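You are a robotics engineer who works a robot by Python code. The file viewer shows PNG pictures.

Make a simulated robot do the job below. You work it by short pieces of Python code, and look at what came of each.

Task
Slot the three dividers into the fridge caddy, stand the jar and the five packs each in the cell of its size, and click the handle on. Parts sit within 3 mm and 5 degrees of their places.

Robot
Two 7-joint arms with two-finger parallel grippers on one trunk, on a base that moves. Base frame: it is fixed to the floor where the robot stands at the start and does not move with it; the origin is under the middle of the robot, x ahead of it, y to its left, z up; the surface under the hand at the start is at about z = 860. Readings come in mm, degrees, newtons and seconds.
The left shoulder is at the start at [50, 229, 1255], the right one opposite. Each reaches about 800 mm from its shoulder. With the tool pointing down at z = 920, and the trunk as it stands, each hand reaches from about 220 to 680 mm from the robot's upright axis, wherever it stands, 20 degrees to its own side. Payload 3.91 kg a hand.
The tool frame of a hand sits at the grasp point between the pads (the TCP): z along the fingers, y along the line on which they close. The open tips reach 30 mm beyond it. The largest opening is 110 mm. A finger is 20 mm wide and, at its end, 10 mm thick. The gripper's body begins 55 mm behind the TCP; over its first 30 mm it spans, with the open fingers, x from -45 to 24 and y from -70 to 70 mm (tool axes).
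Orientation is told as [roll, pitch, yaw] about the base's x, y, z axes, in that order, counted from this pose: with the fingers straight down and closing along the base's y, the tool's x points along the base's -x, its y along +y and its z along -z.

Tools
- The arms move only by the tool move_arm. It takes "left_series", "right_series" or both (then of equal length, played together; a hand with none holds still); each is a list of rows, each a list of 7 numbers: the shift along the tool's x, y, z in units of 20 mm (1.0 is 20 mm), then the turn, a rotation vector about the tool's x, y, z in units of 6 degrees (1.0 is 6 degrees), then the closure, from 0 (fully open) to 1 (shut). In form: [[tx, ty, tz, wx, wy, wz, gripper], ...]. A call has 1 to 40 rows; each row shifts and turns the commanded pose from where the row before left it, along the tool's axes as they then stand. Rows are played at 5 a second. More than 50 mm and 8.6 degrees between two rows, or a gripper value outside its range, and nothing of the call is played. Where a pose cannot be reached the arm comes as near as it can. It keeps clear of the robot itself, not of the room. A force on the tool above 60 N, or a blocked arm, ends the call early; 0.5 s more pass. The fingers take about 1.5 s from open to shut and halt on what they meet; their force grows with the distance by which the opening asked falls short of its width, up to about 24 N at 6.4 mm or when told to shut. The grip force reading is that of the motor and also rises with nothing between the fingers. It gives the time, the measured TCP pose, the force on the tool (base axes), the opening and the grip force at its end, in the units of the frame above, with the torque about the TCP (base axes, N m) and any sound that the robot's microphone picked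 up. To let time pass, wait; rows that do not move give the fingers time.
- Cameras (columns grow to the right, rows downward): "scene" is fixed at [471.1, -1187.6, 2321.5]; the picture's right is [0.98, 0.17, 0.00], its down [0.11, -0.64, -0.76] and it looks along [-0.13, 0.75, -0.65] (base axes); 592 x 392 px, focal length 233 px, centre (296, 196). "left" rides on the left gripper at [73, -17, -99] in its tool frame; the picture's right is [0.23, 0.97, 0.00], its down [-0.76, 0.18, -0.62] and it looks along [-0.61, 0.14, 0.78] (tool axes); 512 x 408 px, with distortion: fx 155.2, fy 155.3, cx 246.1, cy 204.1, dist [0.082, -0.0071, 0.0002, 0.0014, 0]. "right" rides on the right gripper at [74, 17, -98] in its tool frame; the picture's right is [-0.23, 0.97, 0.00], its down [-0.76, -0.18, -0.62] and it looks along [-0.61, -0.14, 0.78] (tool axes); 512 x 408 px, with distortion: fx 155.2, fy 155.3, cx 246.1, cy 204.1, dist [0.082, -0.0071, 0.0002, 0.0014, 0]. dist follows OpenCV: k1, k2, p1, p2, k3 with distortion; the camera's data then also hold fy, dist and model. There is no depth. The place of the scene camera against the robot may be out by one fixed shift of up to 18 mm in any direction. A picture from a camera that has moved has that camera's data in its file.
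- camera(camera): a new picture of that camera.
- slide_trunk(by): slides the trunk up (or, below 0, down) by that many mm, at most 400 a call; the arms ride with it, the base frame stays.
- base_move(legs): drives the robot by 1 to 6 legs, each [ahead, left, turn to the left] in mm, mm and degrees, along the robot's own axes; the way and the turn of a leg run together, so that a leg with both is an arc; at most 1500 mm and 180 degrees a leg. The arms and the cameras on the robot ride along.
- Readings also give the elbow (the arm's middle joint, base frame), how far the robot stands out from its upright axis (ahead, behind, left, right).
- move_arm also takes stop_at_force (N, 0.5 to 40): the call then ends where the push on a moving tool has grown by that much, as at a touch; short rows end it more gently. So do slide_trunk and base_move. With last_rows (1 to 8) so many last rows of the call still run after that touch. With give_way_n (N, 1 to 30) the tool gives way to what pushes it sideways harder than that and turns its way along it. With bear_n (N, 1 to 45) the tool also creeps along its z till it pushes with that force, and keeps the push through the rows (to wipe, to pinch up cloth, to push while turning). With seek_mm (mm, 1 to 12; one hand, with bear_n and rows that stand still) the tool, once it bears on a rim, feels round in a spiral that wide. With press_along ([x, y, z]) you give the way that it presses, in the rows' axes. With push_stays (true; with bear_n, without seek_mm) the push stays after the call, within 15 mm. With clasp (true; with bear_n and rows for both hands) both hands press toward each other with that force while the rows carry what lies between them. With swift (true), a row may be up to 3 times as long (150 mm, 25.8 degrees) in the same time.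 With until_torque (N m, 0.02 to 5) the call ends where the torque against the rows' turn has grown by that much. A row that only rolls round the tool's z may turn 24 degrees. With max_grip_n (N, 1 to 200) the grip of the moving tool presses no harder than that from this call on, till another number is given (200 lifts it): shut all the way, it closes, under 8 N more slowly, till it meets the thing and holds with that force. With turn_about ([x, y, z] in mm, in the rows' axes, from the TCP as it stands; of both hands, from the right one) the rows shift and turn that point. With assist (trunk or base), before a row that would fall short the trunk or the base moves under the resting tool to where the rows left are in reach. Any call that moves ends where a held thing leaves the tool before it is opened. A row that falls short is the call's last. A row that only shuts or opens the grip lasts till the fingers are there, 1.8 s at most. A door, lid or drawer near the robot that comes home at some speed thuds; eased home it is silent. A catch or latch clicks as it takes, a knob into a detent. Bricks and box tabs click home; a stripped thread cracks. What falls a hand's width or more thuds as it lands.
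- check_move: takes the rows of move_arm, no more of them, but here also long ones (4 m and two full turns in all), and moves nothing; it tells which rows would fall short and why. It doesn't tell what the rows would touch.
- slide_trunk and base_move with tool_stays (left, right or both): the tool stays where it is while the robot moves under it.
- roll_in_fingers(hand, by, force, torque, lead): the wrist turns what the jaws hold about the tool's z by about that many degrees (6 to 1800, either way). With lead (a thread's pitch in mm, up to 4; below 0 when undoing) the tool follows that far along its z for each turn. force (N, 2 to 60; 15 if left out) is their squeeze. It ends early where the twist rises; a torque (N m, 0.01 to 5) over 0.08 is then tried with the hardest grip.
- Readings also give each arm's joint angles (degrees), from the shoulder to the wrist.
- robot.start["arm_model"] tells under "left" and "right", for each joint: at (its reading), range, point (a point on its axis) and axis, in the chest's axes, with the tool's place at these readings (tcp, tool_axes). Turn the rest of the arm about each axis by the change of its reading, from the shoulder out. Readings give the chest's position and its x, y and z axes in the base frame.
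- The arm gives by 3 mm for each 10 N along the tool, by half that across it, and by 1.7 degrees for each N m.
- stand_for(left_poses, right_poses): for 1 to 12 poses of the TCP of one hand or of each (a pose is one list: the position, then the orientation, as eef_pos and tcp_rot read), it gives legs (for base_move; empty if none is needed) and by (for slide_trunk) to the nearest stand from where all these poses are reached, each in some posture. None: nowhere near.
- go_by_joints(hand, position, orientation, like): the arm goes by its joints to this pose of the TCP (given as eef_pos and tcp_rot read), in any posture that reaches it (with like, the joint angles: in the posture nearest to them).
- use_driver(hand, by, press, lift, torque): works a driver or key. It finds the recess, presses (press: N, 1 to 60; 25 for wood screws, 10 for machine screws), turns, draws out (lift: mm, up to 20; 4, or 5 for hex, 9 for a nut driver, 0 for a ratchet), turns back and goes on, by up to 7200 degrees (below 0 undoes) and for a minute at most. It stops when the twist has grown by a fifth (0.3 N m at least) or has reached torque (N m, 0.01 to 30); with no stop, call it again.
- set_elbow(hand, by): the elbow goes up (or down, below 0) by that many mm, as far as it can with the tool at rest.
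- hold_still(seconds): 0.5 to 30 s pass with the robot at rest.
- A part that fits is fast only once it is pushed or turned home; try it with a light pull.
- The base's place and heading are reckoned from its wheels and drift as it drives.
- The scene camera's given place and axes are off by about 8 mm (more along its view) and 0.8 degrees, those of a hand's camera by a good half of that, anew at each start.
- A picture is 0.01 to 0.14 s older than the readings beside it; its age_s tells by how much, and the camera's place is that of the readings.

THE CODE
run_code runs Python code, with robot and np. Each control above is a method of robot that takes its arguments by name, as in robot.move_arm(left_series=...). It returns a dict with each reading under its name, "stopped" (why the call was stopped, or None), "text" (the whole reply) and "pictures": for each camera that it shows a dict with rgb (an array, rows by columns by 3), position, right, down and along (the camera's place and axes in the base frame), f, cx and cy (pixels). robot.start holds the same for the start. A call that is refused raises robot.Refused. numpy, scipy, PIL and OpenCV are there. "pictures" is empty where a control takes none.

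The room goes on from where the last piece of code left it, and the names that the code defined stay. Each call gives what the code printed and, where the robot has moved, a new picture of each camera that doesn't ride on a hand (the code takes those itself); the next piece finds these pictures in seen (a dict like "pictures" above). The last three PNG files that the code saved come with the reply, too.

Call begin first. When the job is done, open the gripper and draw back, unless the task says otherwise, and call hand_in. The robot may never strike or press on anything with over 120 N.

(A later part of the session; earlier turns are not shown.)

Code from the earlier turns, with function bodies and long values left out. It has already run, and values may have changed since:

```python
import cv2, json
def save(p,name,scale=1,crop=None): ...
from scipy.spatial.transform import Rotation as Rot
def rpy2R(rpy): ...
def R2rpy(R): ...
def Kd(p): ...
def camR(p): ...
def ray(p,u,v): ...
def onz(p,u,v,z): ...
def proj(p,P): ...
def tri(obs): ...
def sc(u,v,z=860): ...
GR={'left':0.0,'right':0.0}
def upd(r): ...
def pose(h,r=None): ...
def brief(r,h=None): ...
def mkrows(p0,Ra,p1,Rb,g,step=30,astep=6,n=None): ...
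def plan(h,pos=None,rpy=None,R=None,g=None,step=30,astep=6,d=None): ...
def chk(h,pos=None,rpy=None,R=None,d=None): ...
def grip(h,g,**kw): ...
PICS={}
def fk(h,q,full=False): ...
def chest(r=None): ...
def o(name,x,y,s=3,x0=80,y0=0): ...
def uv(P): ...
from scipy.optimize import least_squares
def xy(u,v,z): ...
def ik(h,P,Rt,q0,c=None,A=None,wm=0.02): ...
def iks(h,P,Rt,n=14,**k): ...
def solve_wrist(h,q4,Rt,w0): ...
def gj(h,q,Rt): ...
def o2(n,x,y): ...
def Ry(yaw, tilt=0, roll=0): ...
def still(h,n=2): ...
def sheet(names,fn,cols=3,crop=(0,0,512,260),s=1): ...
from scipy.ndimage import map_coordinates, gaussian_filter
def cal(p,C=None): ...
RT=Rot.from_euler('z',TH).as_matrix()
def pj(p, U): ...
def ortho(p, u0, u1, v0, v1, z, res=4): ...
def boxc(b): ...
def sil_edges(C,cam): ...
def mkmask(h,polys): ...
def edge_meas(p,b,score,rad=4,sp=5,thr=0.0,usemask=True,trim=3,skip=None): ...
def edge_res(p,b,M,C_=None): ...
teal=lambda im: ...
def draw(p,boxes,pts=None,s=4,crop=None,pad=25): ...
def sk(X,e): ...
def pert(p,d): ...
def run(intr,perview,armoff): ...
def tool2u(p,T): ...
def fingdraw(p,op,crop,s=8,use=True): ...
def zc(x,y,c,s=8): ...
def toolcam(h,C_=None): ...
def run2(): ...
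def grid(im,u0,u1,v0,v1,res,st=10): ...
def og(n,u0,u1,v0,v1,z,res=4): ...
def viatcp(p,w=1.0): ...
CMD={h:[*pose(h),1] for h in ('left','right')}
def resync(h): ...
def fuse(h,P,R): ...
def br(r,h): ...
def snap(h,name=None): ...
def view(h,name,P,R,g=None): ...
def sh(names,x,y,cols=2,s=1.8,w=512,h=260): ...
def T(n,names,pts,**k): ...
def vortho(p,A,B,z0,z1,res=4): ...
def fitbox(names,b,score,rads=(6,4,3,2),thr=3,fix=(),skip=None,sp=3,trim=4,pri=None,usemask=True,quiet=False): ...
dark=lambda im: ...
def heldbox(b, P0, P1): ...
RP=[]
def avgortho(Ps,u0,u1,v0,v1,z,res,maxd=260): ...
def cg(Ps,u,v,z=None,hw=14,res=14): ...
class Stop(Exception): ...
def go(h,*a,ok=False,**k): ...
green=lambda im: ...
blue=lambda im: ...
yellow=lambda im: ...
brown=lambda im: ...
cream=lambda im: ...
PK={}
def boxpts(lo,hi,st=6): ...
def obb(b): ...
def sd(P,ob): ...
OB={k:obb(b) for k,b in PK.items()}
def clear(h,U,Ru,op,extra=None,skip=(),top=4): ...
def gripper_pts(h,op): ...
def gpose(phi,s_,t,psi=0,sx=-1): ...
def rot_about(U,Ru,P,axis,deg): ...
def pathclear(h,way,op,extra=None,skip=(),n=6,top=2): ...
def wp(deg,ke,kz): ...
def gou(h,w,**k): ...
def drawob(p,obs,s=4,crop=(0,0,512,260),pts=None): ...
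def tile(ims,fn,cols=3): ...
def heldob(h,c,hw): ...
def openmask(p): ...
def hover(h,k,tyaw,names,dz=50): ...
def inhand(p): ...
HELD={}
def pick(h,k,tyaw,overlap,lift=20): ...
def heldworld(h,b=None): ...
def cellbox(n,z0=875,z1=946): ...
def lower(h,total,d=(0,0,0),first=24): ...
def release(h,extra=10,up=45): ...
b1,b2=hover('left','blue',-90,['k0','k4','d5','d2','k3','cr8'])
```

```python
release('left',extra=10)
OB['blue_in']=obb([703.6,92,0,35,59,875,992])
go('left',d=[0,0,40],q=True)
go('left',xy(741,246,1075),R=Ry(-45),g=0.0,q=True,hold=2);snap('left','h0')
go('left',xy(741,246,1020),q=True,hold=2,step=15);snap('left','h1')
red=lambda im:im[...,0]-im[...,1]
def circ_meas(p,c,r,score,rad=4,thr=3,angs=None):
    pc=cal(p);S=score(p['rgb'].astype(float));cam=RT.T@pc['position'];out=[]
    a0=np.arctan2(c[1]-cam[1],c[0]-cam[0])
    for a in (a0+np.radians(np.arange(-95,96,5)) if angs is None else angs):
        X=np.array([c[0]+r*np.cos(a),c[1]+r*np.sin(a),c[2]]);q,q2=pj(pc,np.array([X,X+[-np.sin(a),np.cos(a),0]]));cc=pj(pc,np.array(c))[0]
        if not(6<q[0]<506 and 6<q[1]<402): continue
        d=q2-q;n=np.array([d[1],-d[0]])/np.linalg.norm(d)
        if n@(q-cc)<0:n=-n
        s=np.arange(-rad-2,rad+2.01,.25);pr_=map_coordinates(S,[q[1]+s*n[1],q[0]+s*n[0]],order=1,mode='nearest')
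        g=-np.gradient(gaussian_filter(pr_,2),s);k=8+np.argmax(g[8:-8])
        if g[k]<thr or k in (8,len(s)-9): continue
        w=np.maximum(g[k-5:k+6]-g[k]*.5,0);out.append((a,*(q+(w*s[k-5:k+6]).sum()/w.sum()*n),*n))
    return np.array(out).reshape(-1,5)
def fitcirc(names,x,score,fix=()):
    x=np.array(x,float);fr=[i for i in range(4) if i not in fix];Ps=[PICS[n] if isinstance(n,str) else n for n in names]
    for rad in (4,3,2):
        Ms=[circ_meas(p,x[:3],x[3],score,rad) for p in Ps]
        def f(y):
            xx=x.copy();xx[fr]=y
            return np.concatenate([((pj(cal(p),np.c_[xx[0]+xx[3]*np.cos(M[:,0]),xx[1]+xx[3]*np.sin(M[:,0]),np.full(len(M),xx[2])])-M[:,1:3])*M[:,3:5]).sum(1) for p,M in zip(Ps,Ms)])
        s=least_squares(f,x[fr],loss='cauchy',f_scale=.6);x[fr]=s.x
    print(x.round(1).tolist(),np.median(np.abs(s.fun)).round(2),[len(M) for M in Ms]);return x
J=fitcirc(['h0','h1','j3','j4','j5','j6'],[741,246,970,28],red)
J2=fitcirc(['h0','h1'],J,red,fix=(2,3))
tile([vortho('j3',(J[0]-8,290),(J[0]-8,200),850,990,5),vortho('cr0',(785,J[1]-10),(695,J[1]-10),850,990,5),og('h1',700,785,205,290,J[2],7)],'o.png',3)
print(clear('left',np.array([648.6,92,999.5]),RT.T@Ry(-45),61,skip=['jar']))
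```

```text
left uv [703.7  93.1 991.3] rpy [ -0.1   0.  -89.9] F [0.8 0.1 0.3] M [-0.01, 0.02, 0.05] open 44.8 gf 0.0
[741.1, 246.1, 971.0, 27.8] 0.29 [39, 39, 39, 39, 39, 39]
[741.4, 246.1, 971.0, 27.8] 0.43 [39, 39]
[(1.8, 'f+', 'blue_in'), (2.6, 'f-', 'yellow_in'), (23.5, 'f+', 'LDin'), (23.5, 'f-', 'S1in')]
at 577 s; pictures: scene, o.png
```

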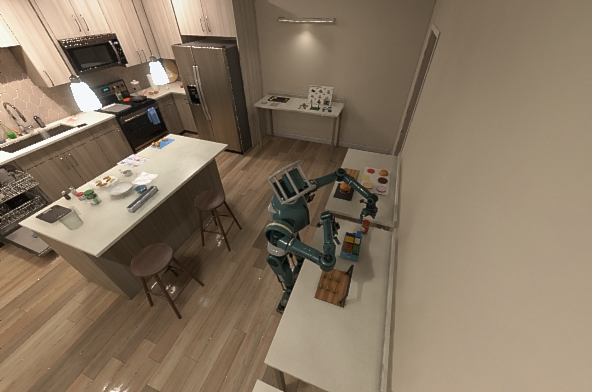

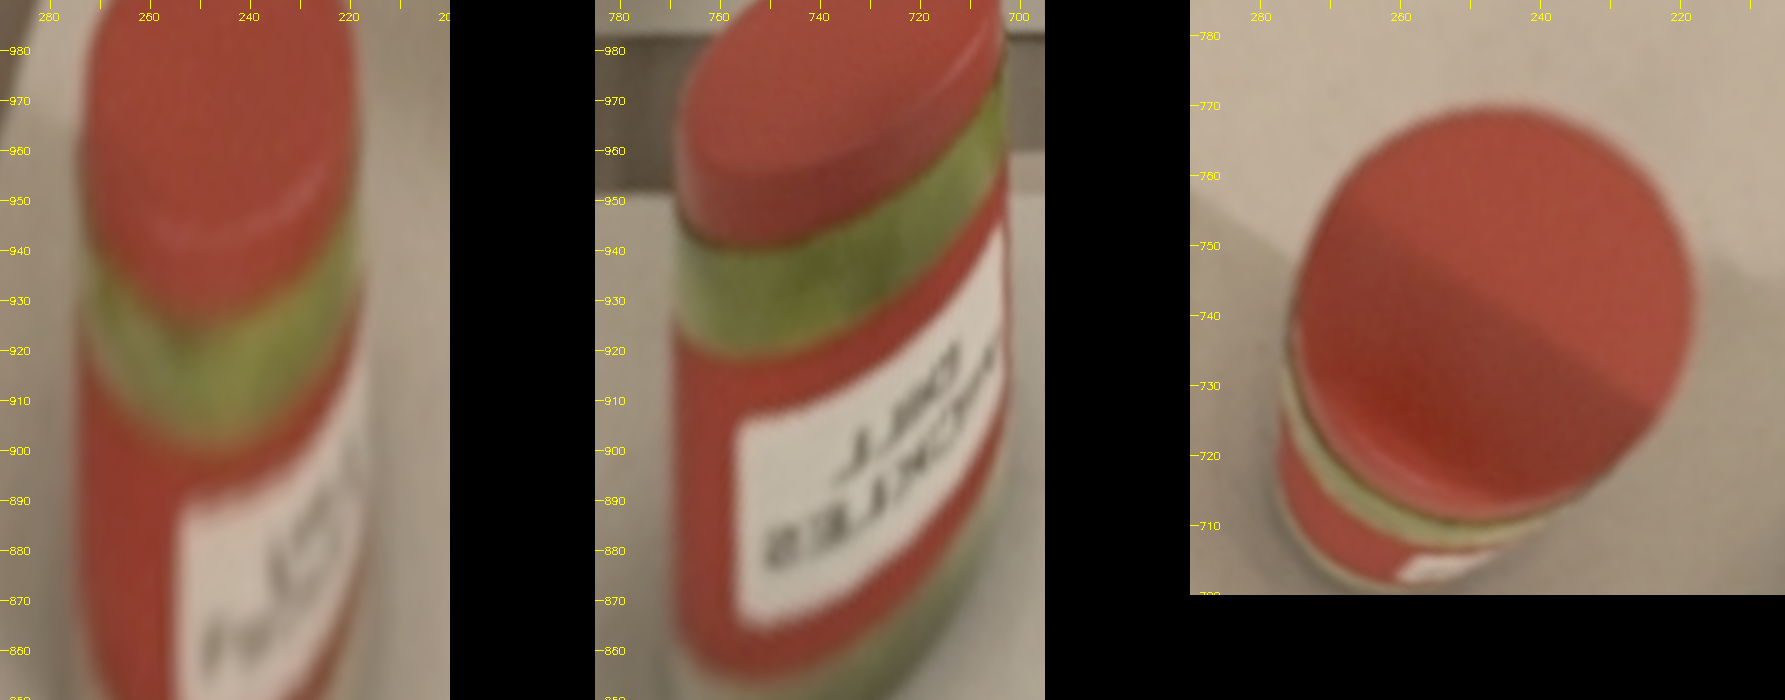

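```python
OB.pop('jar')
go('left',xy(741.2,246.1,1016),g=0.25,q=True,hold=3)
go('left',xy(741.2,246.1,984),step=5,hold=1,stop_at_force=4,q=True)
for gg in np.linspace(.25,.49,5)[1:]:
    GR['left']=float(gg);upd(robot.move_arm(left_series=[[0,0,0,0,0,0,float(gg)]]))
go('left',g=1.0,hold=2,free=False)
go('left',d=[0,0,6],step=3,hold=3)
p=inhand(snap('left','ih'))
for d_ in ([0,-15,0],[-12,0,0]): go('left',d=d_,step=15,q=True)
go('left',hold=3)
p2=inhand(snap('left','ih2'))
def drawcyl(p,c,r,z0,z1,s=6,crop=(195,75,320,225)):
    im=cv2.resize(p['rgb'][crop[1]:crop[3],crop[0]:crop[2]],None,fx=s,fy=s,interpolation=cv2.INTER_CUBIC)
    a=np.linspace(0,2*np.pi,60)
    for z in (z0,z1):
        q=pj(cal(p),np.c_[c[0]+r*np.cos(a),c[1]+r*np.sin(a),np.full(60,z)])
        cv2.polylines(im,[np.round(((q-crop[:2]+.5)*s-.5)*16).astype(np.int32)],False,(255,255,0),1,cv2.LINE_AA,4)
    return im
tile([drawcyl(x,(0,0),29,-124.3,-13) for x in (p,p2)],'g.png',2)
```

```text
left uv [741.4 245.4 985.1] rpy [ -0.2  -0.1 -45.1] F [-0.8 -0.6 -0.2] M [-0.05, -0.02, 0.0] open 58.6 gf 22.8
left uv [741.  245.  991.5] rpy [ -0.1  -0.1 -45.1] F [-0.7  0.2 -3.6] M [0.02, -0.02, -0.02] open 58.6 gf 23.6
left uv [729.1 231.5 988.5] rpy [ -0.1  -0.1 -45.1] F [-0.  -0.4 -2.3] M [0.03, 0.02, -0.03] open 58.6 gf 22.7
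at 586 s; pictures: scene, g.png
```

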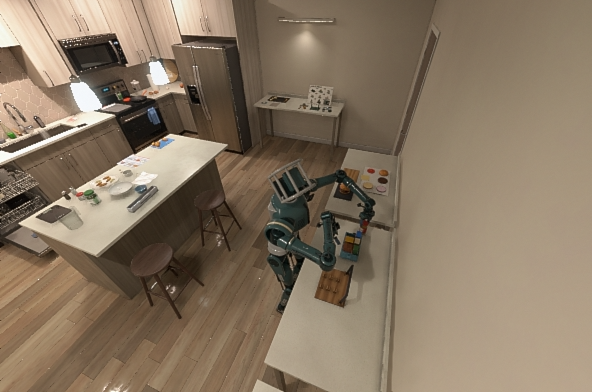

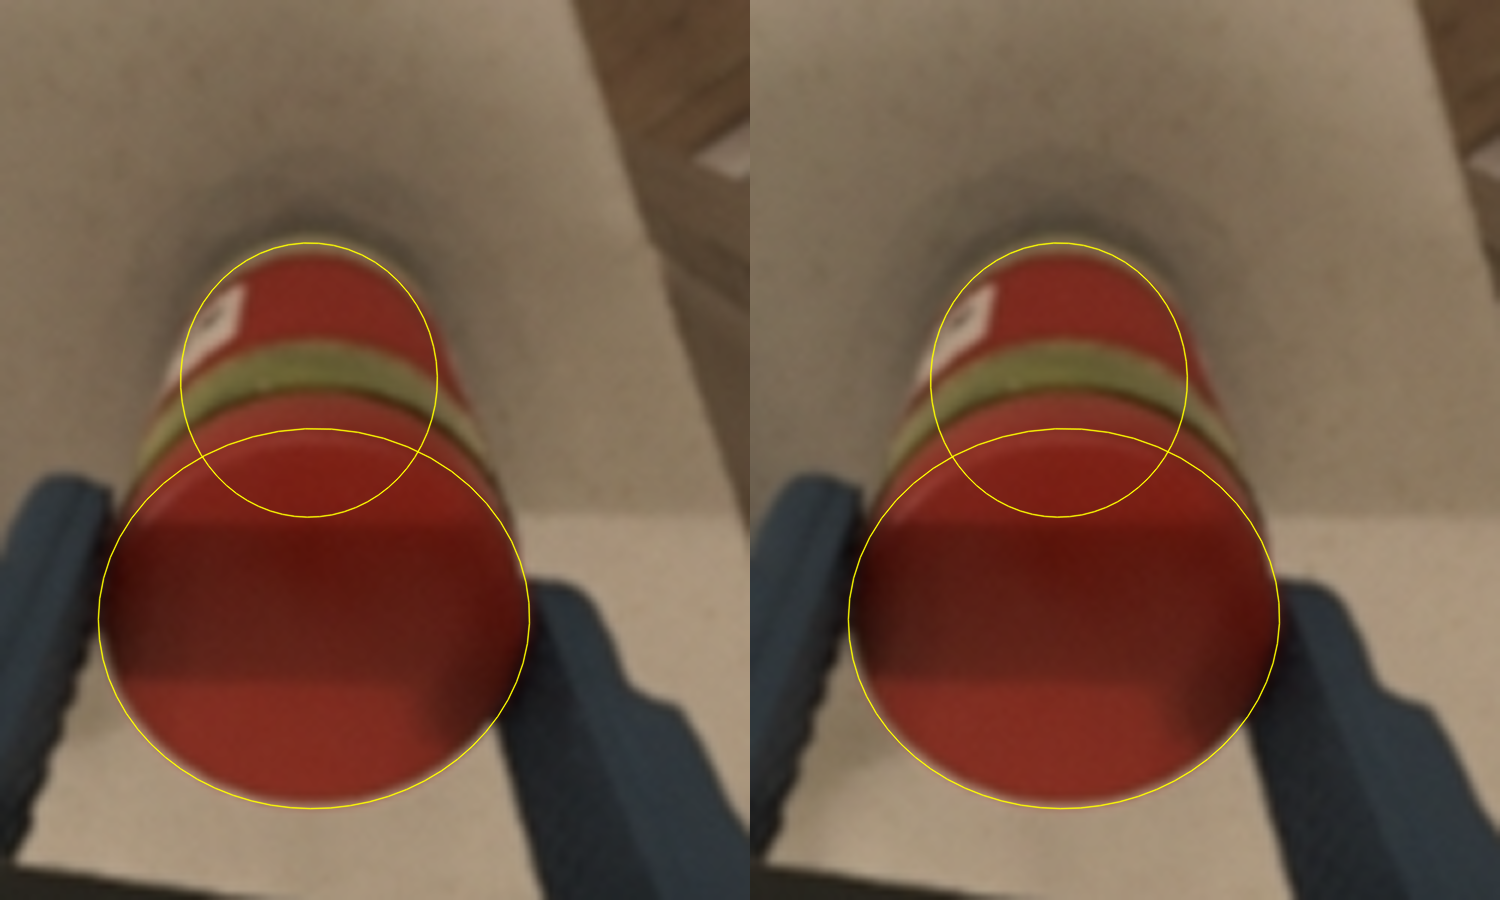

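```python
go('left',d=[0,0,10],step=5,q=True)
go('left',xy(648.6,205,1002),step=10,q=True)
go('left',xy(648.6,200,1086),step=10,q=True)
go('left',xy(648.8,91.8,1086),step=10,q=True,stop_at_force=3)
go('left',xy(648.8,91.8,1074),step=4,hold=2,stop_at_force=3)
snap('left','i0')
Pv=np.array([530,50,1030.]);Rv=Ry(10,-35)
print(clear('right',Pv,RT.T@Rv,110));chk('right',RT@Pv,R=Rv)
view('right','i1',RT@Pv,Rv)
def ring(im,c,r,u1,v1,res):
    cv2.circle(im,(int((v1-c[1])*res*16),int((u1-c[0])*res*16)),int(r*res*16),(255,255,0),1,cv2.LINE_AA,4);return im
tile([og('i0',600,690,50,140,931,7),ring(og('i0',600,690,50,140,950,7),(648.6,92),29.4,690,140,7),vortho('i1',(645,145),(645,40),915,1005,7)],'o.png',3)
```

```text
left uv [ 648.6   92.2 1074.5] rpy [ -0.1  -0.1 -45.1] F [ 0.2 -0.6 -2.9] M [-0.01, -0.02, 0.01] open 58.6 gf 23.6
[(63.2, 'f-', 'yellow_in'), (63.7, 'f-', 'brown_in'), (79.9, 'f-', 'S2in'), (89.6, 'f-', 'caddy')]
every row is in reach
i1 [ 530.8   48.6 1031. ] [  0.1 -34.9  -0.2] [79.6, -11.9, -96.6, 107.5, 45.8, -100.4, 107.4]
at 599 s; pictures: scene, o.png
```

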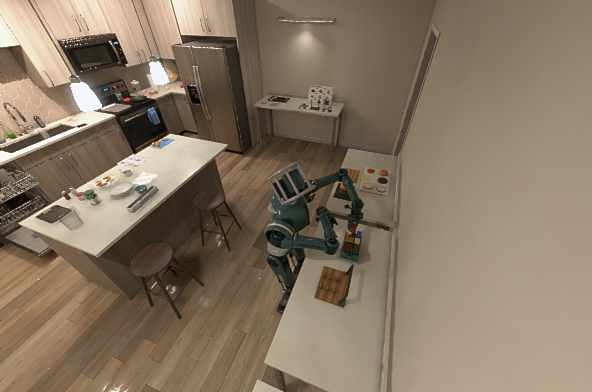

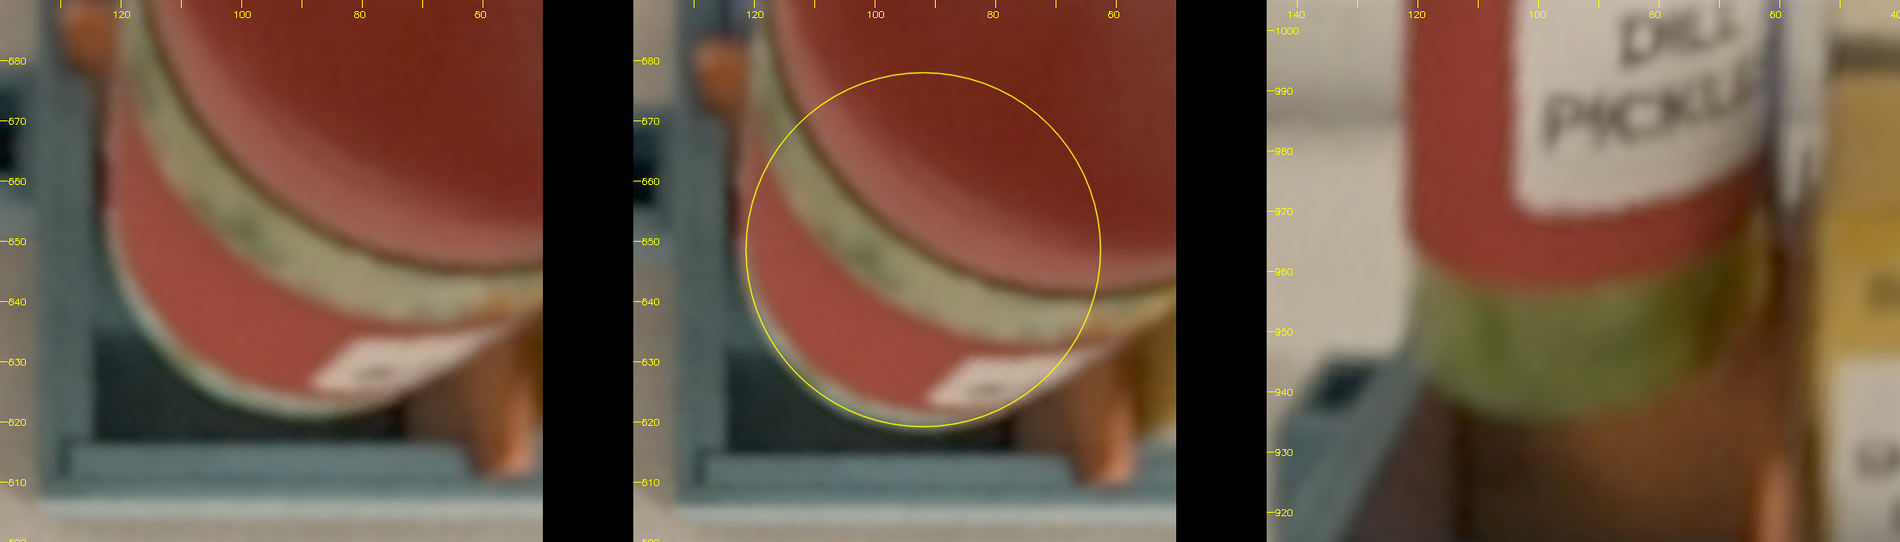

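```python
go('right',xy(540,-80,1100),R=Ry(20,-25),q=True)
ok=lower('left',75,(0.2,-0.6,0))
snap('left','i0')
tile([drawob(PICS['i0'],[],5,(140,50,370,240))],'g.png',1)
```

```text
left uv [650.2  91.4 998.8] rpy [ -0.2  -0.1 -45.1] F [-0.2 -1.7 -3.3] M [-0.01, 0.01, 0.02] open 58.6 gf 23.1
  > stopped in row 7 (left hand): the force on the tool changed by as much as was asked; the commanded pose now lies on the row's line, as far along as the tool got
at 608 s; pictures: scene, g.png
```

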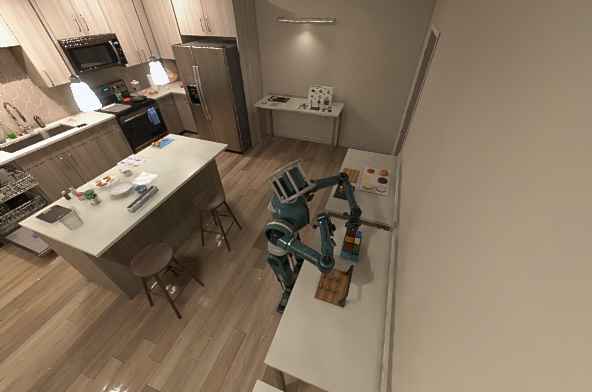

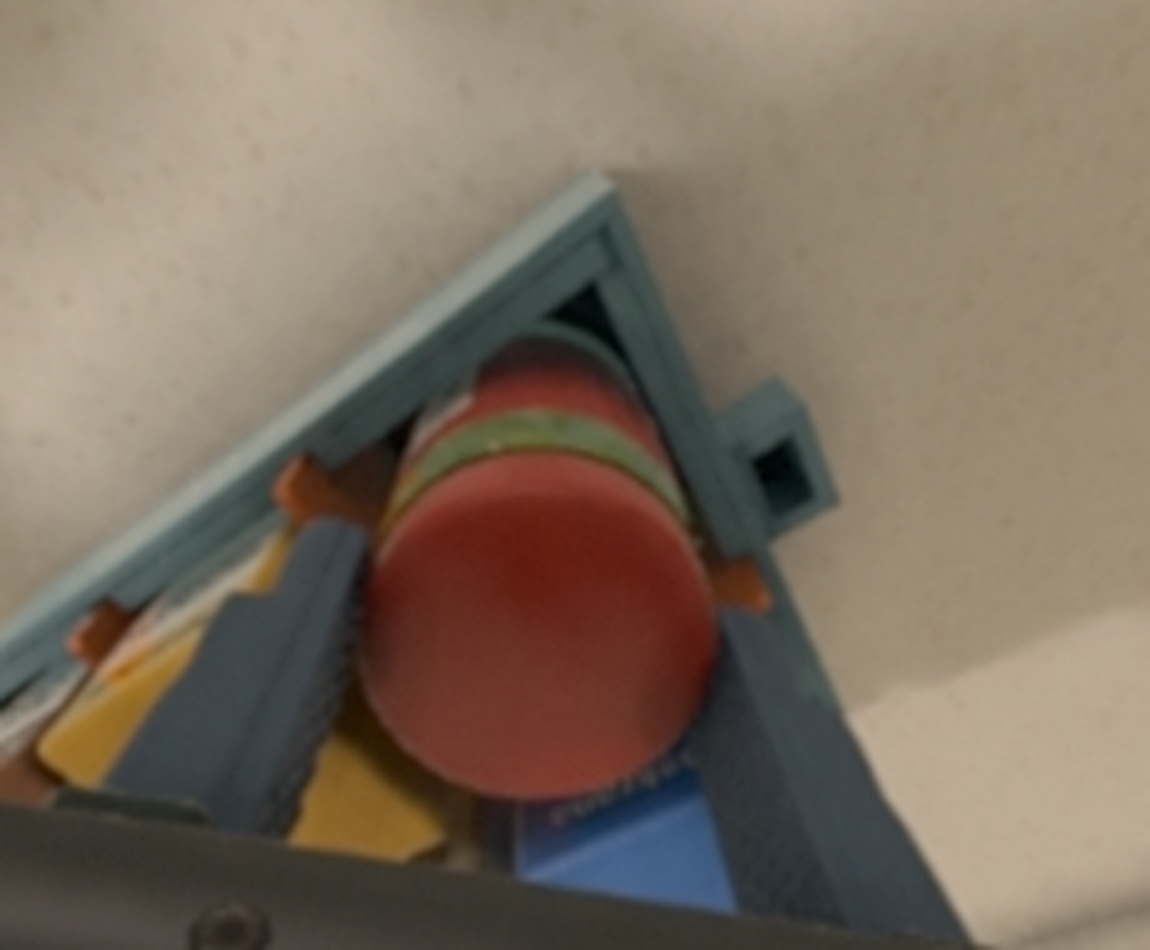

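```python
release('left',extra=4.2,up=35)
OB['jar_in']=obb([648.6,92,0,59,59,875,987])
go('left',d=[0,0,50],q=True)
view('left','n0',xy(720,60,1095),Ry(0,0),g=0.0)
view('left','n1',xy(670,110,1100),Ry(-90,0))
view('left','n2',xy(610,50,1090),Ry(0,-15))
go('left',xy(620,260,1130),R=Ry(-60),q=True)
go('right',xy(600,-250,1110),R=Ry(0,-10),q=True)
view('right','p0',xy(620,-290,1070),Ry(0,-15))
view('right','p1',xy(760,-290,1085),Ry(0,0))
view('right','p2',xy(715,-370,1070),Ry(90,-10))
view('right','p3',xy(680,-220,1080),Ry(-85,-10))
tile([og(n,595,745,-90,165,984,3.7) for n in ('n0','n1')],'o.png',2)
sheet(['p0','p1','p2','p3'],'sheet.png',2,s=1.8)
```

```text
left uv [650.2  91.4 998.8] rpy [ -0.1  -0.1 -45.1] F [ 0.4 -0.9  0. ] M [-0.02, -0.02, 0.0] open 62.4 gf 0.0
n0 [ 719.1   58.5 1096.6] [ 0.4 -0.1 -9.9] [98.8, 33.8, -97.1, 89.0, 97.0, -88.2, 54.7]
n1 [ 668.7  110.1 1101.4] [   0.     0.  -100.2] [97.4, 47.2, -93.2, 103.7, 95.4, -91.0, -33.8]
n2 [ 611.6   51.1 1092. ] [  0.3 -15.3 -10.1] [99.7, 45.5, -95.2, 126.6, 81.4, -85.4, 81.5]
p0 [ 620.8 -292.  1070.3] [  0.  -15.   -9.9] [76.8, 55.1, -75.4, 126.8, 72.0, -92.3, 69.2]
p1 [ 757.2 -291.  1086.5] [ 0.1  0.4 -9.9] [84.2, 33.9, -76.3, 78.4, 83.4, -99.4, 43.3]
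p2 [ 714.6 -369.1 1067.9] [ -0.2 -10.2  80.1] [78.8, 53.5, -73.7, 90.5, 91.6, -91.2, -53.9]
p3 [ 680.4 -221.3 1079.4] [  0.1  -9.6 -95.1] [86.3, 29.1, -83.5, 96.5, 82.6, -103.6, 151.5]
at 637 s; pictures: scene, o.png, sheet.png
```

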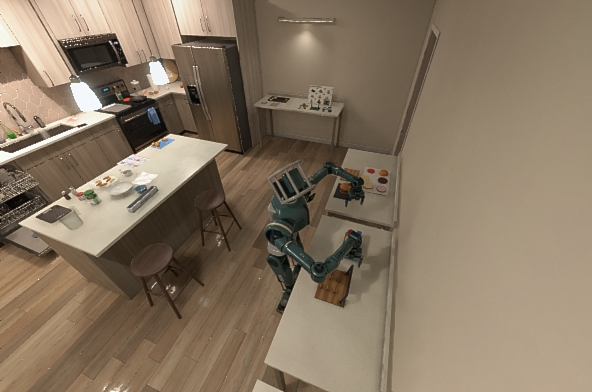

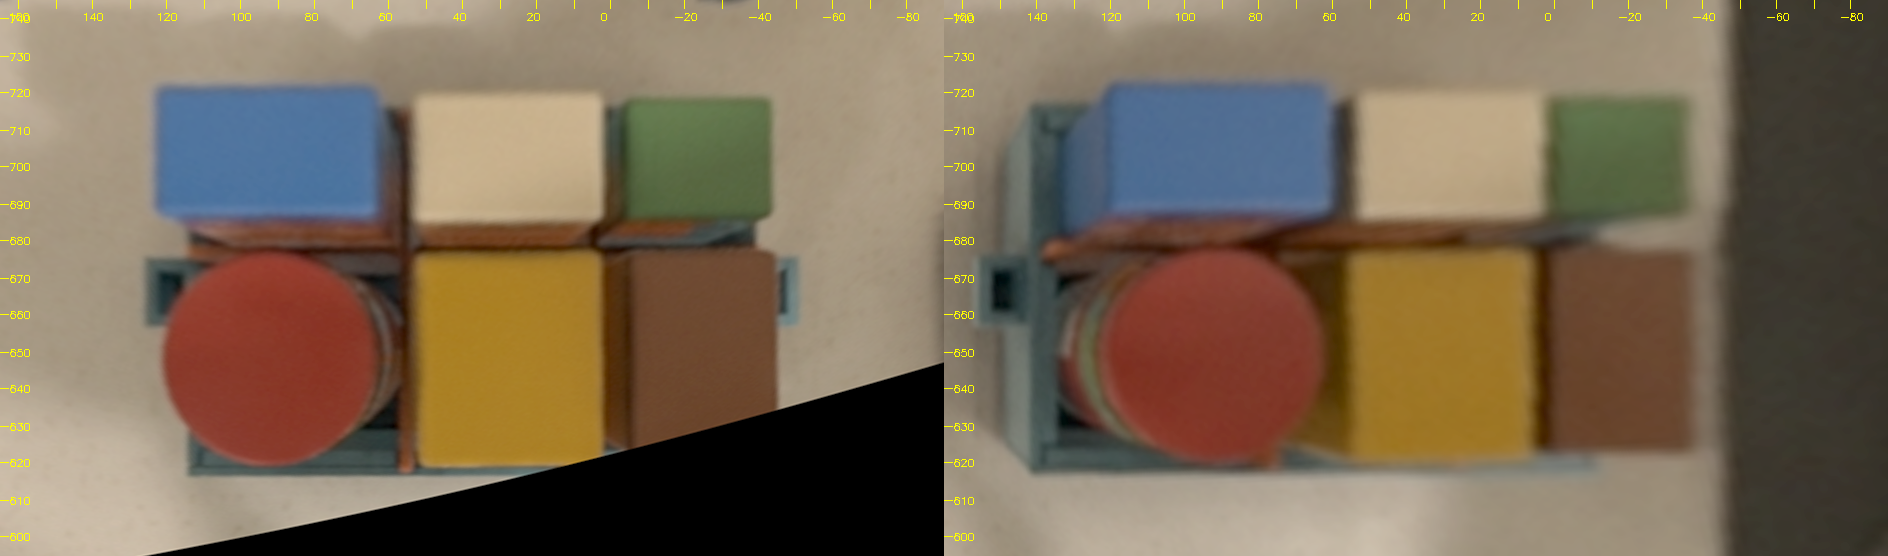

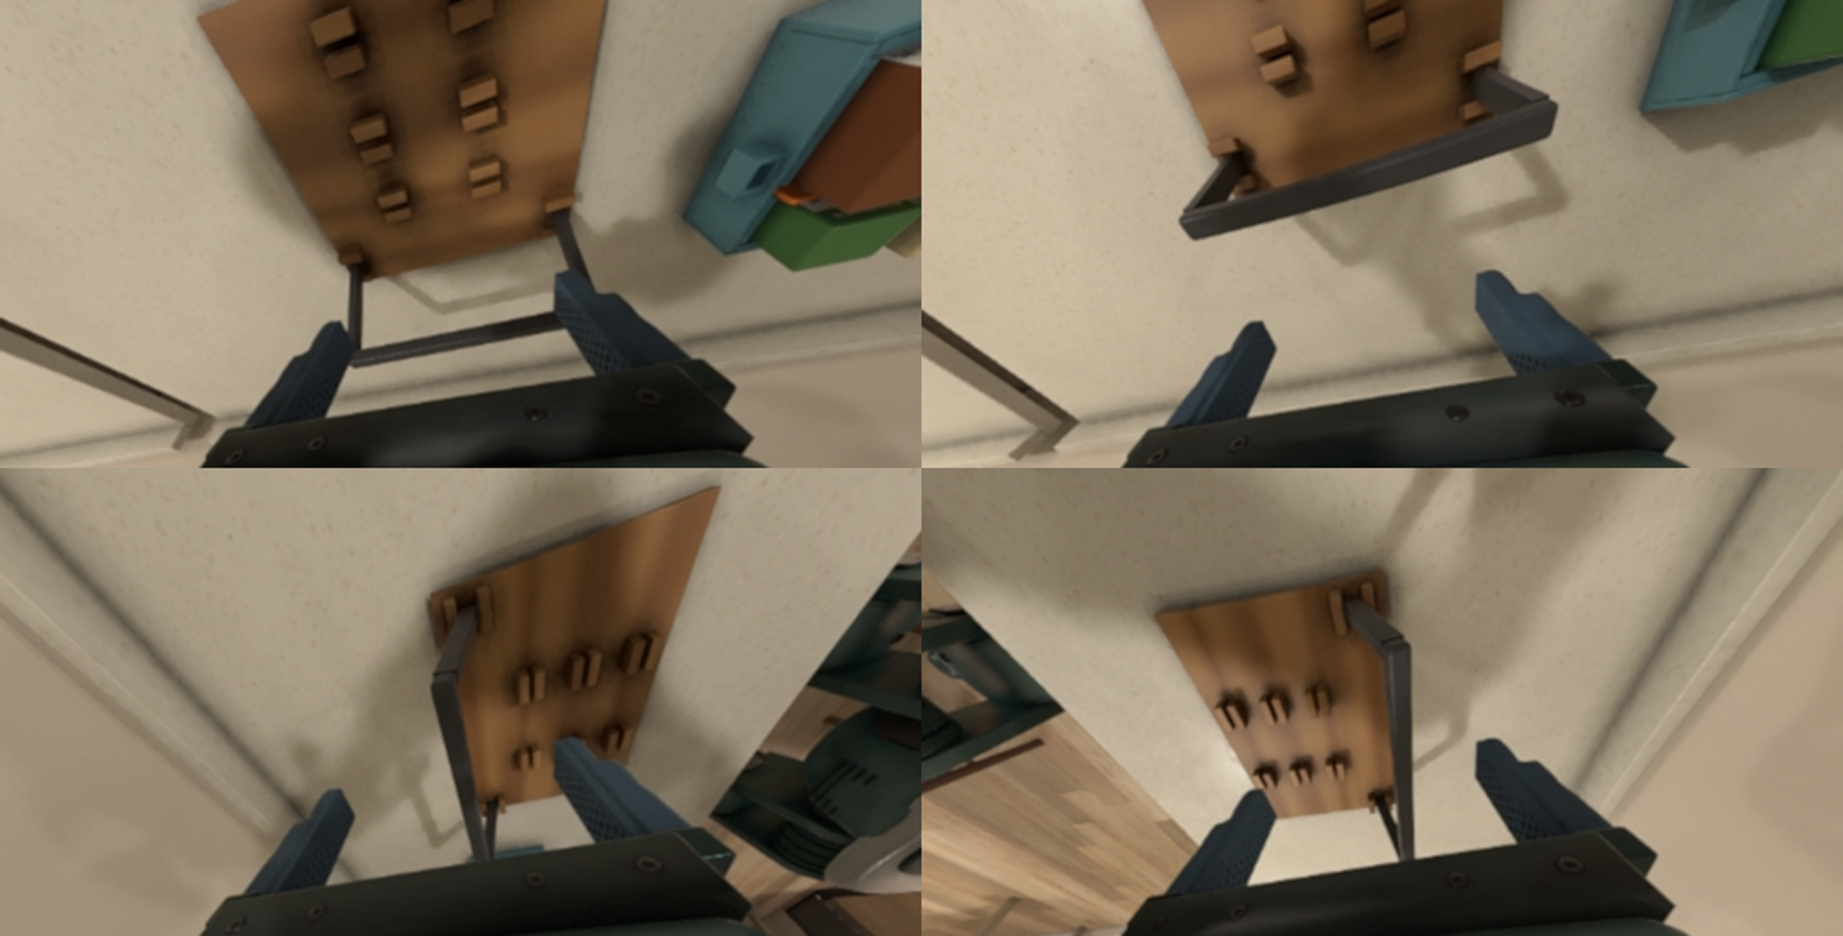

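```python
def inframe(p,x):
    # camera as seen in the handle frame: x = u,v,z of bar-top centre, roll(u), pitch(v), yaw
    Rh=Rot.from_euler('xyz',x[3:6],degrees=True).as_matrix();q=dict(p)
    q['position']=RT@(Rh.T@(RT.T@p['position']-x[:3]));q['right'],q['down'],q['along']=(RT@Rh.T@RT.T@camR(p)).T;return q
def hboxes(s):
    L,bw,bh,lw,lt,H=s
    return [[0,0,0,bw,L,-bh,0],[0,L/2-lt/2,0,lw,lt,-H,-bh],[0,-L/2+lt/2,0,lw,lt,-H,-bh]]
def fithandle(names,x,s,fixs=False,rads=(6,4,3,2),zmin=-100,usemask=True,fixx=(),score=dark):
    x=np.array(x,float);s=np.array(s,float);Ps=[PICS[n] if isinstance(n,str) else n for n in names];s0=s.copy();x0=x.copy()
    for rad in rads:
        Ms=[[edge_meas(inframe(p,x),b,score,rad,4,5,usemask,3,(lambda X,e:X[2]<zmin or X[2]>-17) if i else None) for i,b in enumerate(hboxes(s))] for p in Ps]
        def f(y):
            return np.concatenate([edge_res(inframe(p,y[:6]),b,M) for p,MM in zip(Ps,Ms) for b,M in zip(hboxes(y[6:]),MM)]+[(y[6:]-s0)*(30 if fixs else .3),(y[:6]-x0)*[30 if i in fixx else .01 for i in range(6)]])
        r=least_squares(f,np.r_[x,s],loss='cauchy',f_scale=.6);x=r.x[:6];s=r.x[6:]
    print(x.round(2).tolist(),s.round(1).tolist(),np.median(np.abs(r.fun)).round(2));return x,s
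hx0,hs=fithandle(['k1','k2','k3','k4','k5','k0'],[683,-290,999.3,0,0,.3],[214,12.5,11,12,8,126])
hx,hs2=fithandle(['p0','p1','p2','p3','d0','d1','d5'],[704,-290,997,0,9,.3],hs)
tile([draw(inframe(PICS[n],hx),hboxes(hs2),s=4,pad=12) for n in ('p0','p1','p2','p3')],'g.png',2)
tile([vortho(RP[i],(650,-76),(690,-76),865,940,8) for i in (13,)]+[vortho(RP[4],(650,150),(690,150),865,940,8),vortho('e0',(650,-58.5),(690,-58.5),865,940,8),vortho('k1',(658.5,-45),(658.5,-85),865,940,8),vortho('k0',(658.5,-45),(658.5,-85),865,940,8)],'v.png',5)
```

```text
[683.17, -289.8, 998.83, -0.32, 0.26, 0.35] [214.3, 12.6, 10.4, 12.3, 7.4, 126.0] 0.34
[707.55, -289.79, 996.74, 0.14, 12.71, 0.53] [215.8, 12.2, 11.1, 12.1, 8.4, 126.0] 0.23
at 637 s; pictures: g.png, v.png
```

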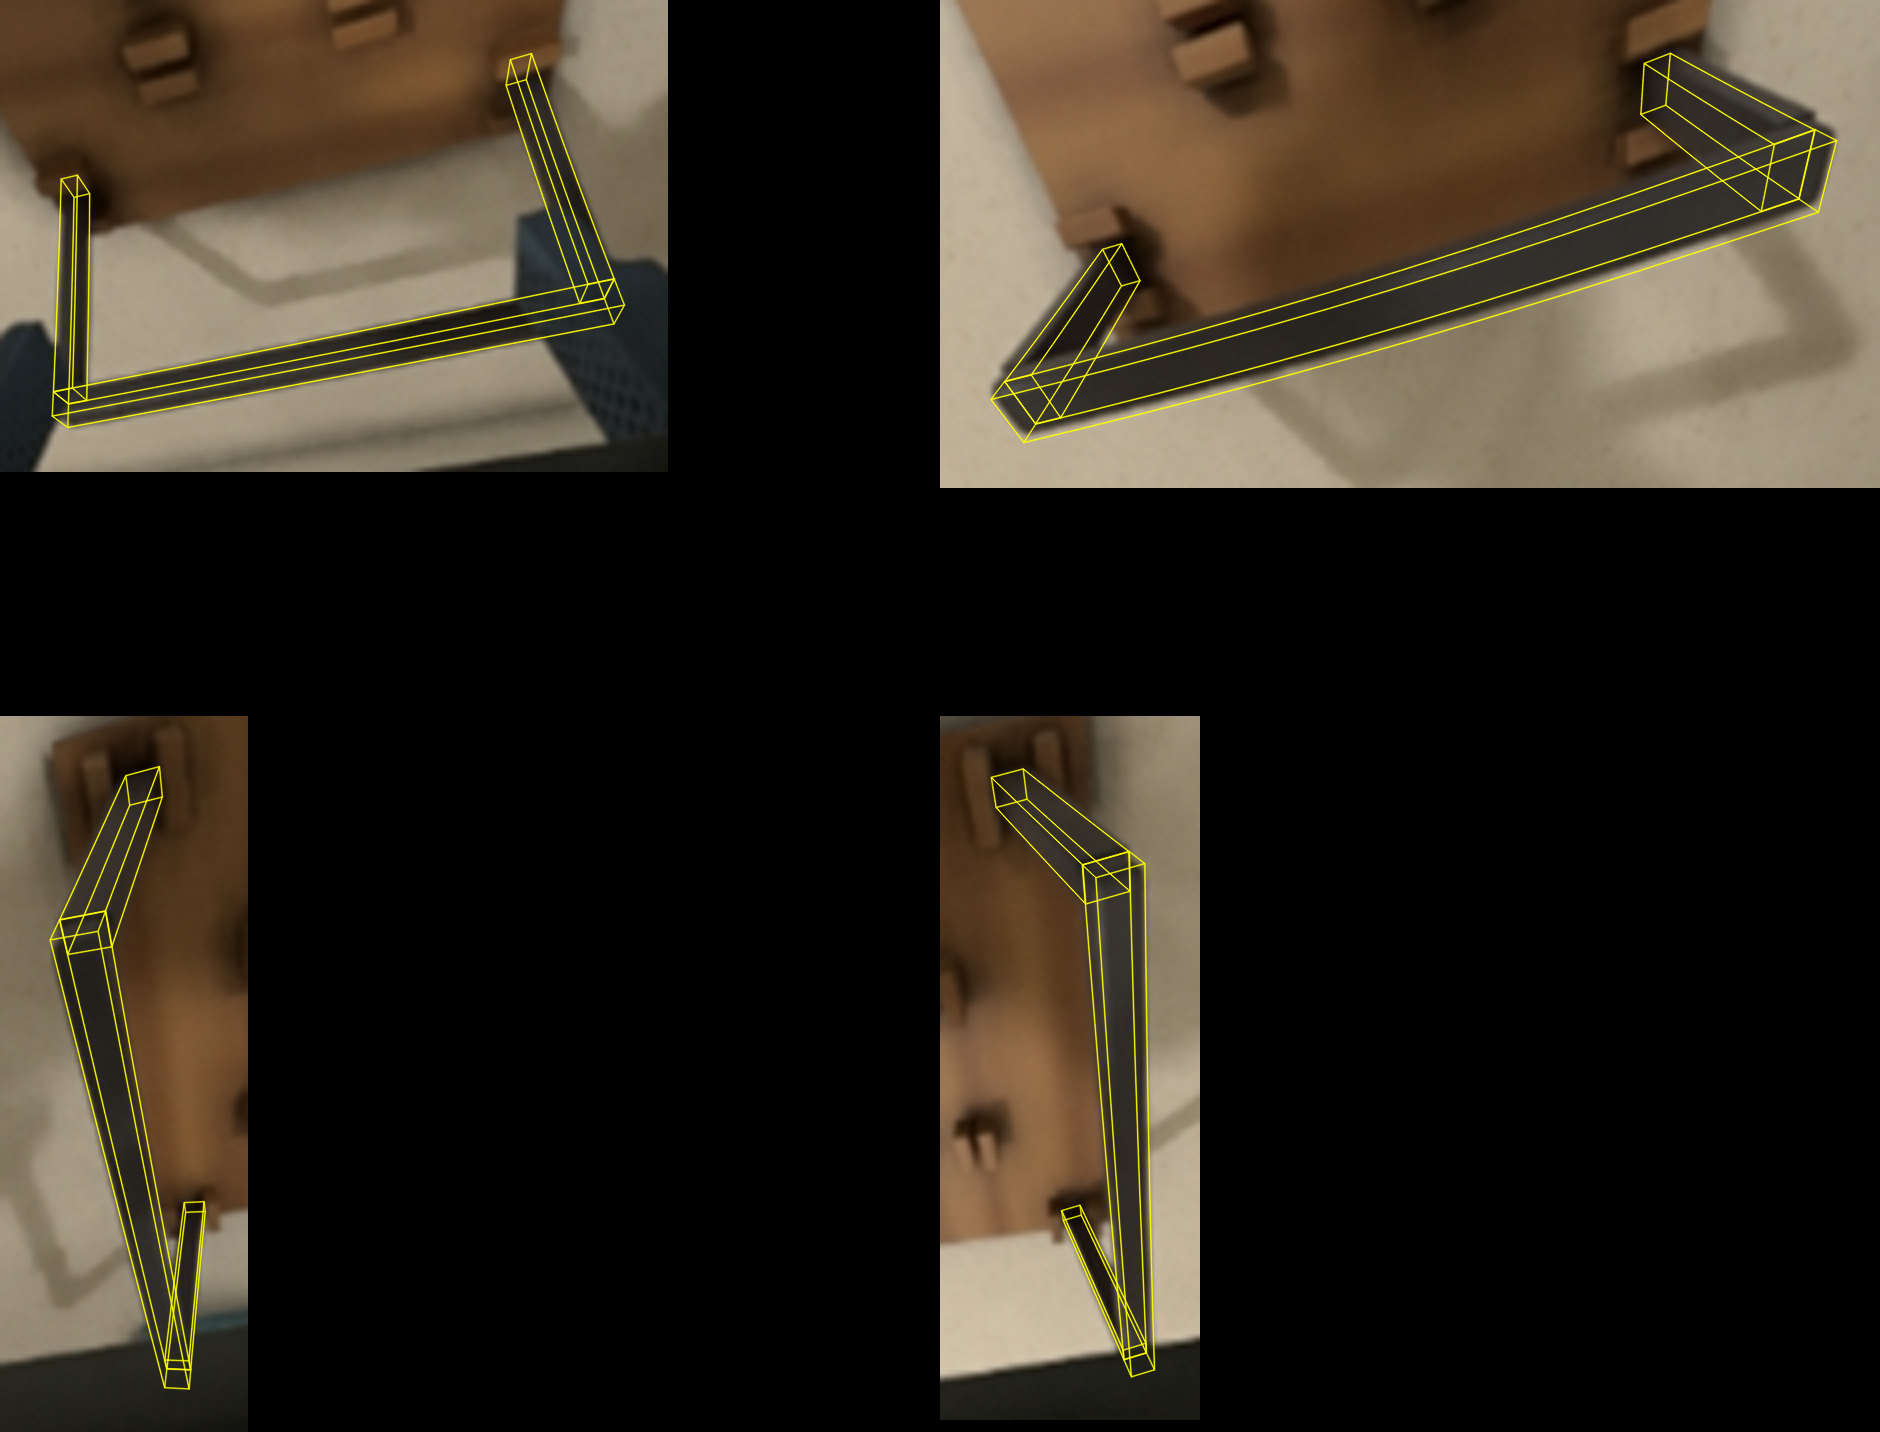

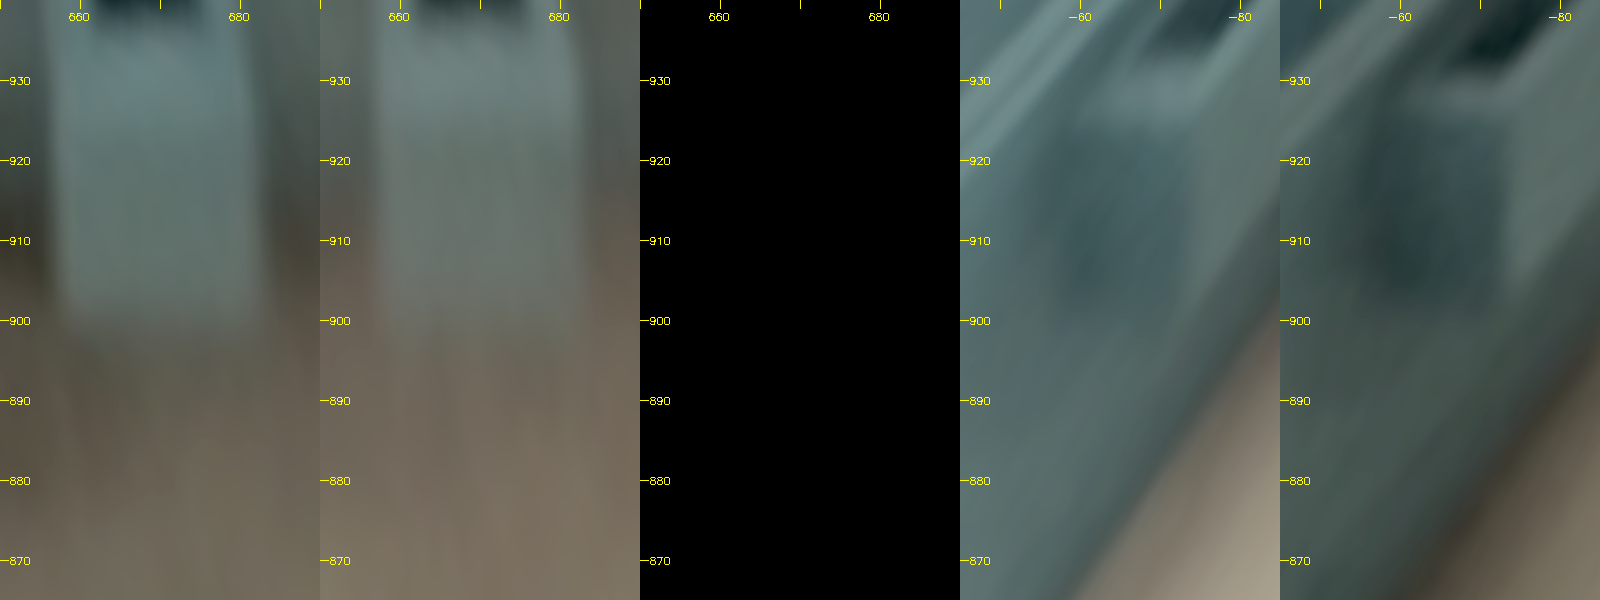

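```python
Rh=Rot.from_euler('xyz',[0,12.5,0.45],degrees=True).as_matrix()
Uh=np.array([707.3,-289.8,996.8])+Rh@[0,0,3];Rhu=Rh@RT.T@Ry(90)
go('right',xy(700,-280,1110),R=Ry(0),q=True)
gou('right',(Uh+Rh@[0,0,80],Rhu),g=0.66,q=True,hold=2)
gou('right',(Uh+Rh@[0,0,40],Rhu),q=True,hold=2,step=10);snap('right','h0')
gou('right',(Uh,Rhu),step=5,hold=2,stop_at_force=3);snap('right','h1')
tile([draw(inframe(PICS[n],hx),hboxes(hs2),s=4,crop=(160,0,340,240)) for n in ('h0','h1')],'g.png',2)
```

```text
right uv [ 707.3 -289.9  999.2] rpy [12.8  0.  90.3] F [-0.2  0.5  0.1] M [-0.05, 0.03, -0.01] open 37.5 gf 0.0
at 648 s; pictures: scene, g.png
```

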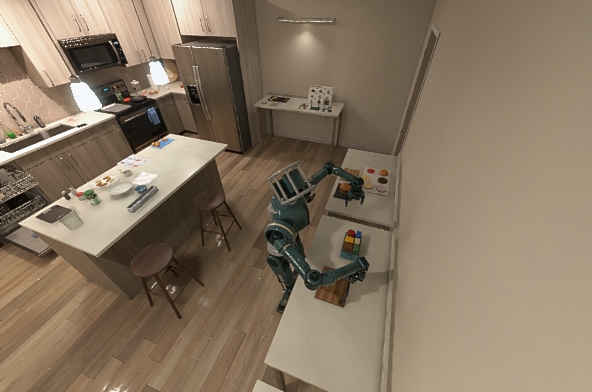

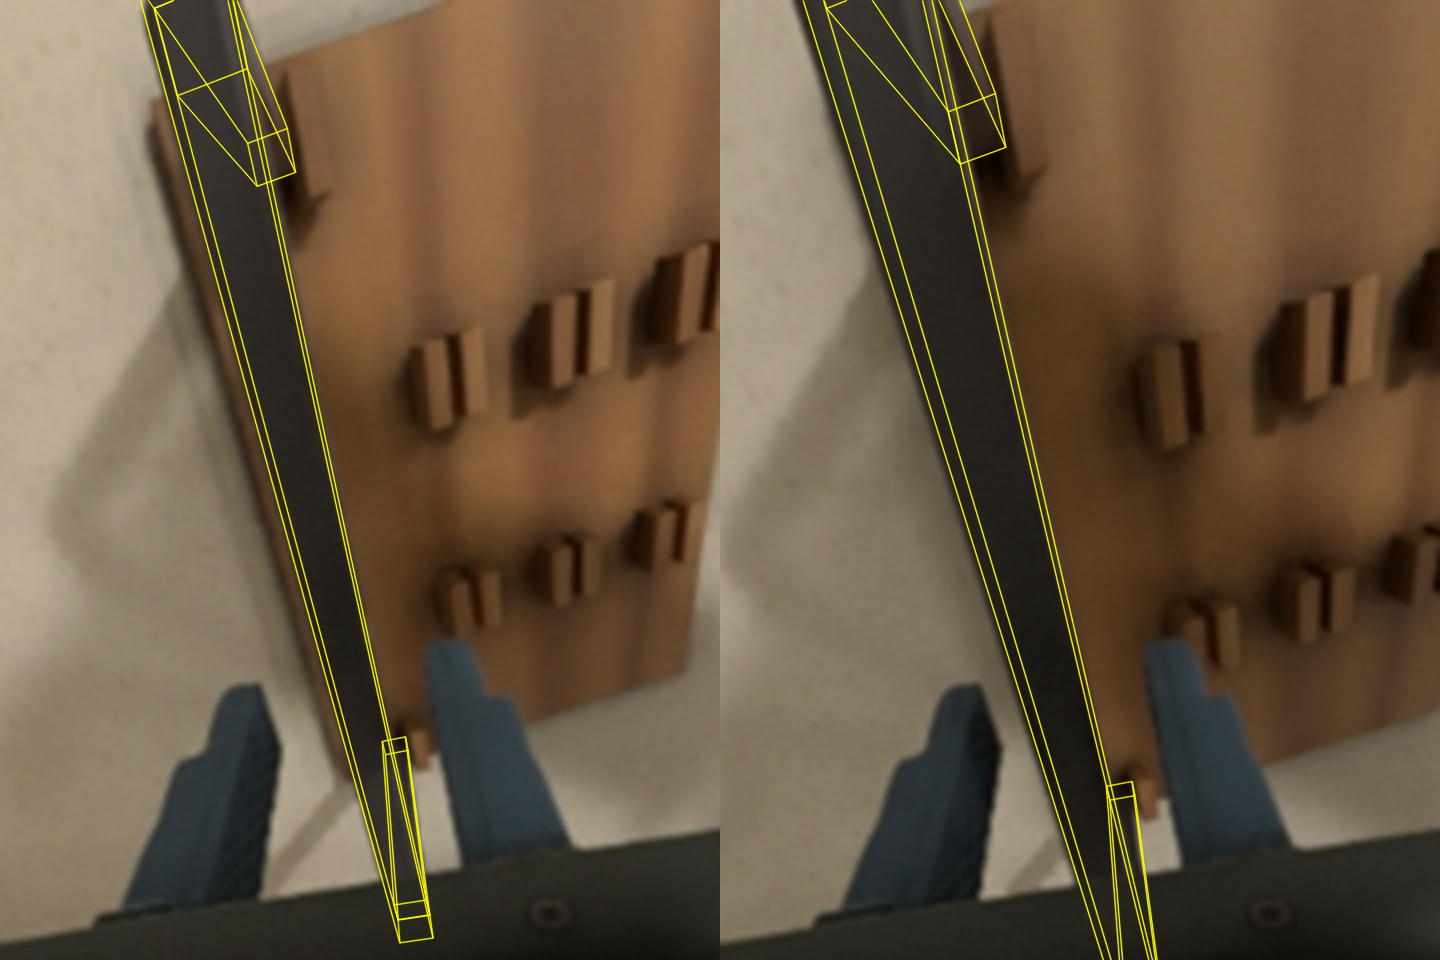

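```python
for gg in np.linspace(.66,.9,5)[1:]:
    GR['right']=float(gg);upd(robot.move_arm(right_series=[[0,0,0,0,0,0,float(gg)]]))
go('right',g=1.0,hold=2,free=False)
go('right',xy(698.5,-289.8,1003.5),R=RT@Rot.from_euler('xyz',[0,8,0.45],degrees=True).as_matrix()@RT.T@Ry(90),step=2,astep=1,stop_at_force=5,free=False)
go('right',xy(683.2,-289.8,1010),R=Ry(90.4),step=2.5,astep=1.3,stop_at_force=5,free=False)
go('right',d=[0,0,25],step=4,stop_at_force=5,hold=1)
go('right',d=[0,0,45],step=10,q=True)
go('right',xy(570,-230,1080),R=Ry(90),step=10,q=True)
go('right',xy(570,37.3,1080),step=10,q=True)
go('right',xy(670.2,37.3,1080),step=8,hold=2,stop_at_force=3)
snap('right','i0')
view('left','i1',xy(687,230,1040),Ry(-90,-20))
U=uv(CMD['right'][0]);hx=np.array([U[0],U[1],U[2]-3,0,0,0])
tile([draw(inframe(PICS[n],hx),hboxes(hs2),s=4,crop=(150,0,350,240)) for n in ('i0','i1')],'g.png',2)
```

```text
right uv [ 708.2 -289.2  998.9] rpy [12.4  0.  90.3] F [-1.6  0.9 -0.7] M [0.02, -0.03, -0.03] open 13.5 gf 24.1
right uv [ 699.6 -290.  1001.8] rpy [ 7.8 -0.3 90.3] F [ 0.4  0.6 -0.1] M [0.0, 0.0, 0.0] open 13.5 gf 23.8
right uv [ 684. -289. 1008.] rpy [-0.1  0.2 90.3] F [-0.1 -0.   0.1] M [0.02, -0.01, 0.0] open 13.5 gf 23.7
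right uv [ 683.2 -289.2 1034.9] rpy [-0.1  0.2 90.3] F [ 1.   0.4 -0.4] M [0.01, 0.0, -0.01] open 13.5 gf 24.2
right uv [ 670.8   37.2 1079.4] rpy [ 0.  0. 90.] F [ 0.2 -0.2 -0.6] M [-0.0, -0.04, -0.03] open 13.5 gf 23.9
i1 [ 686.1  229.5 1039.9] [   0.   -20.  -100.2] [87.0, 65.6, -92.4, 91.7, 106.9, -76.5, -67.0]
at 674 s; pictures: scene, g.png
```

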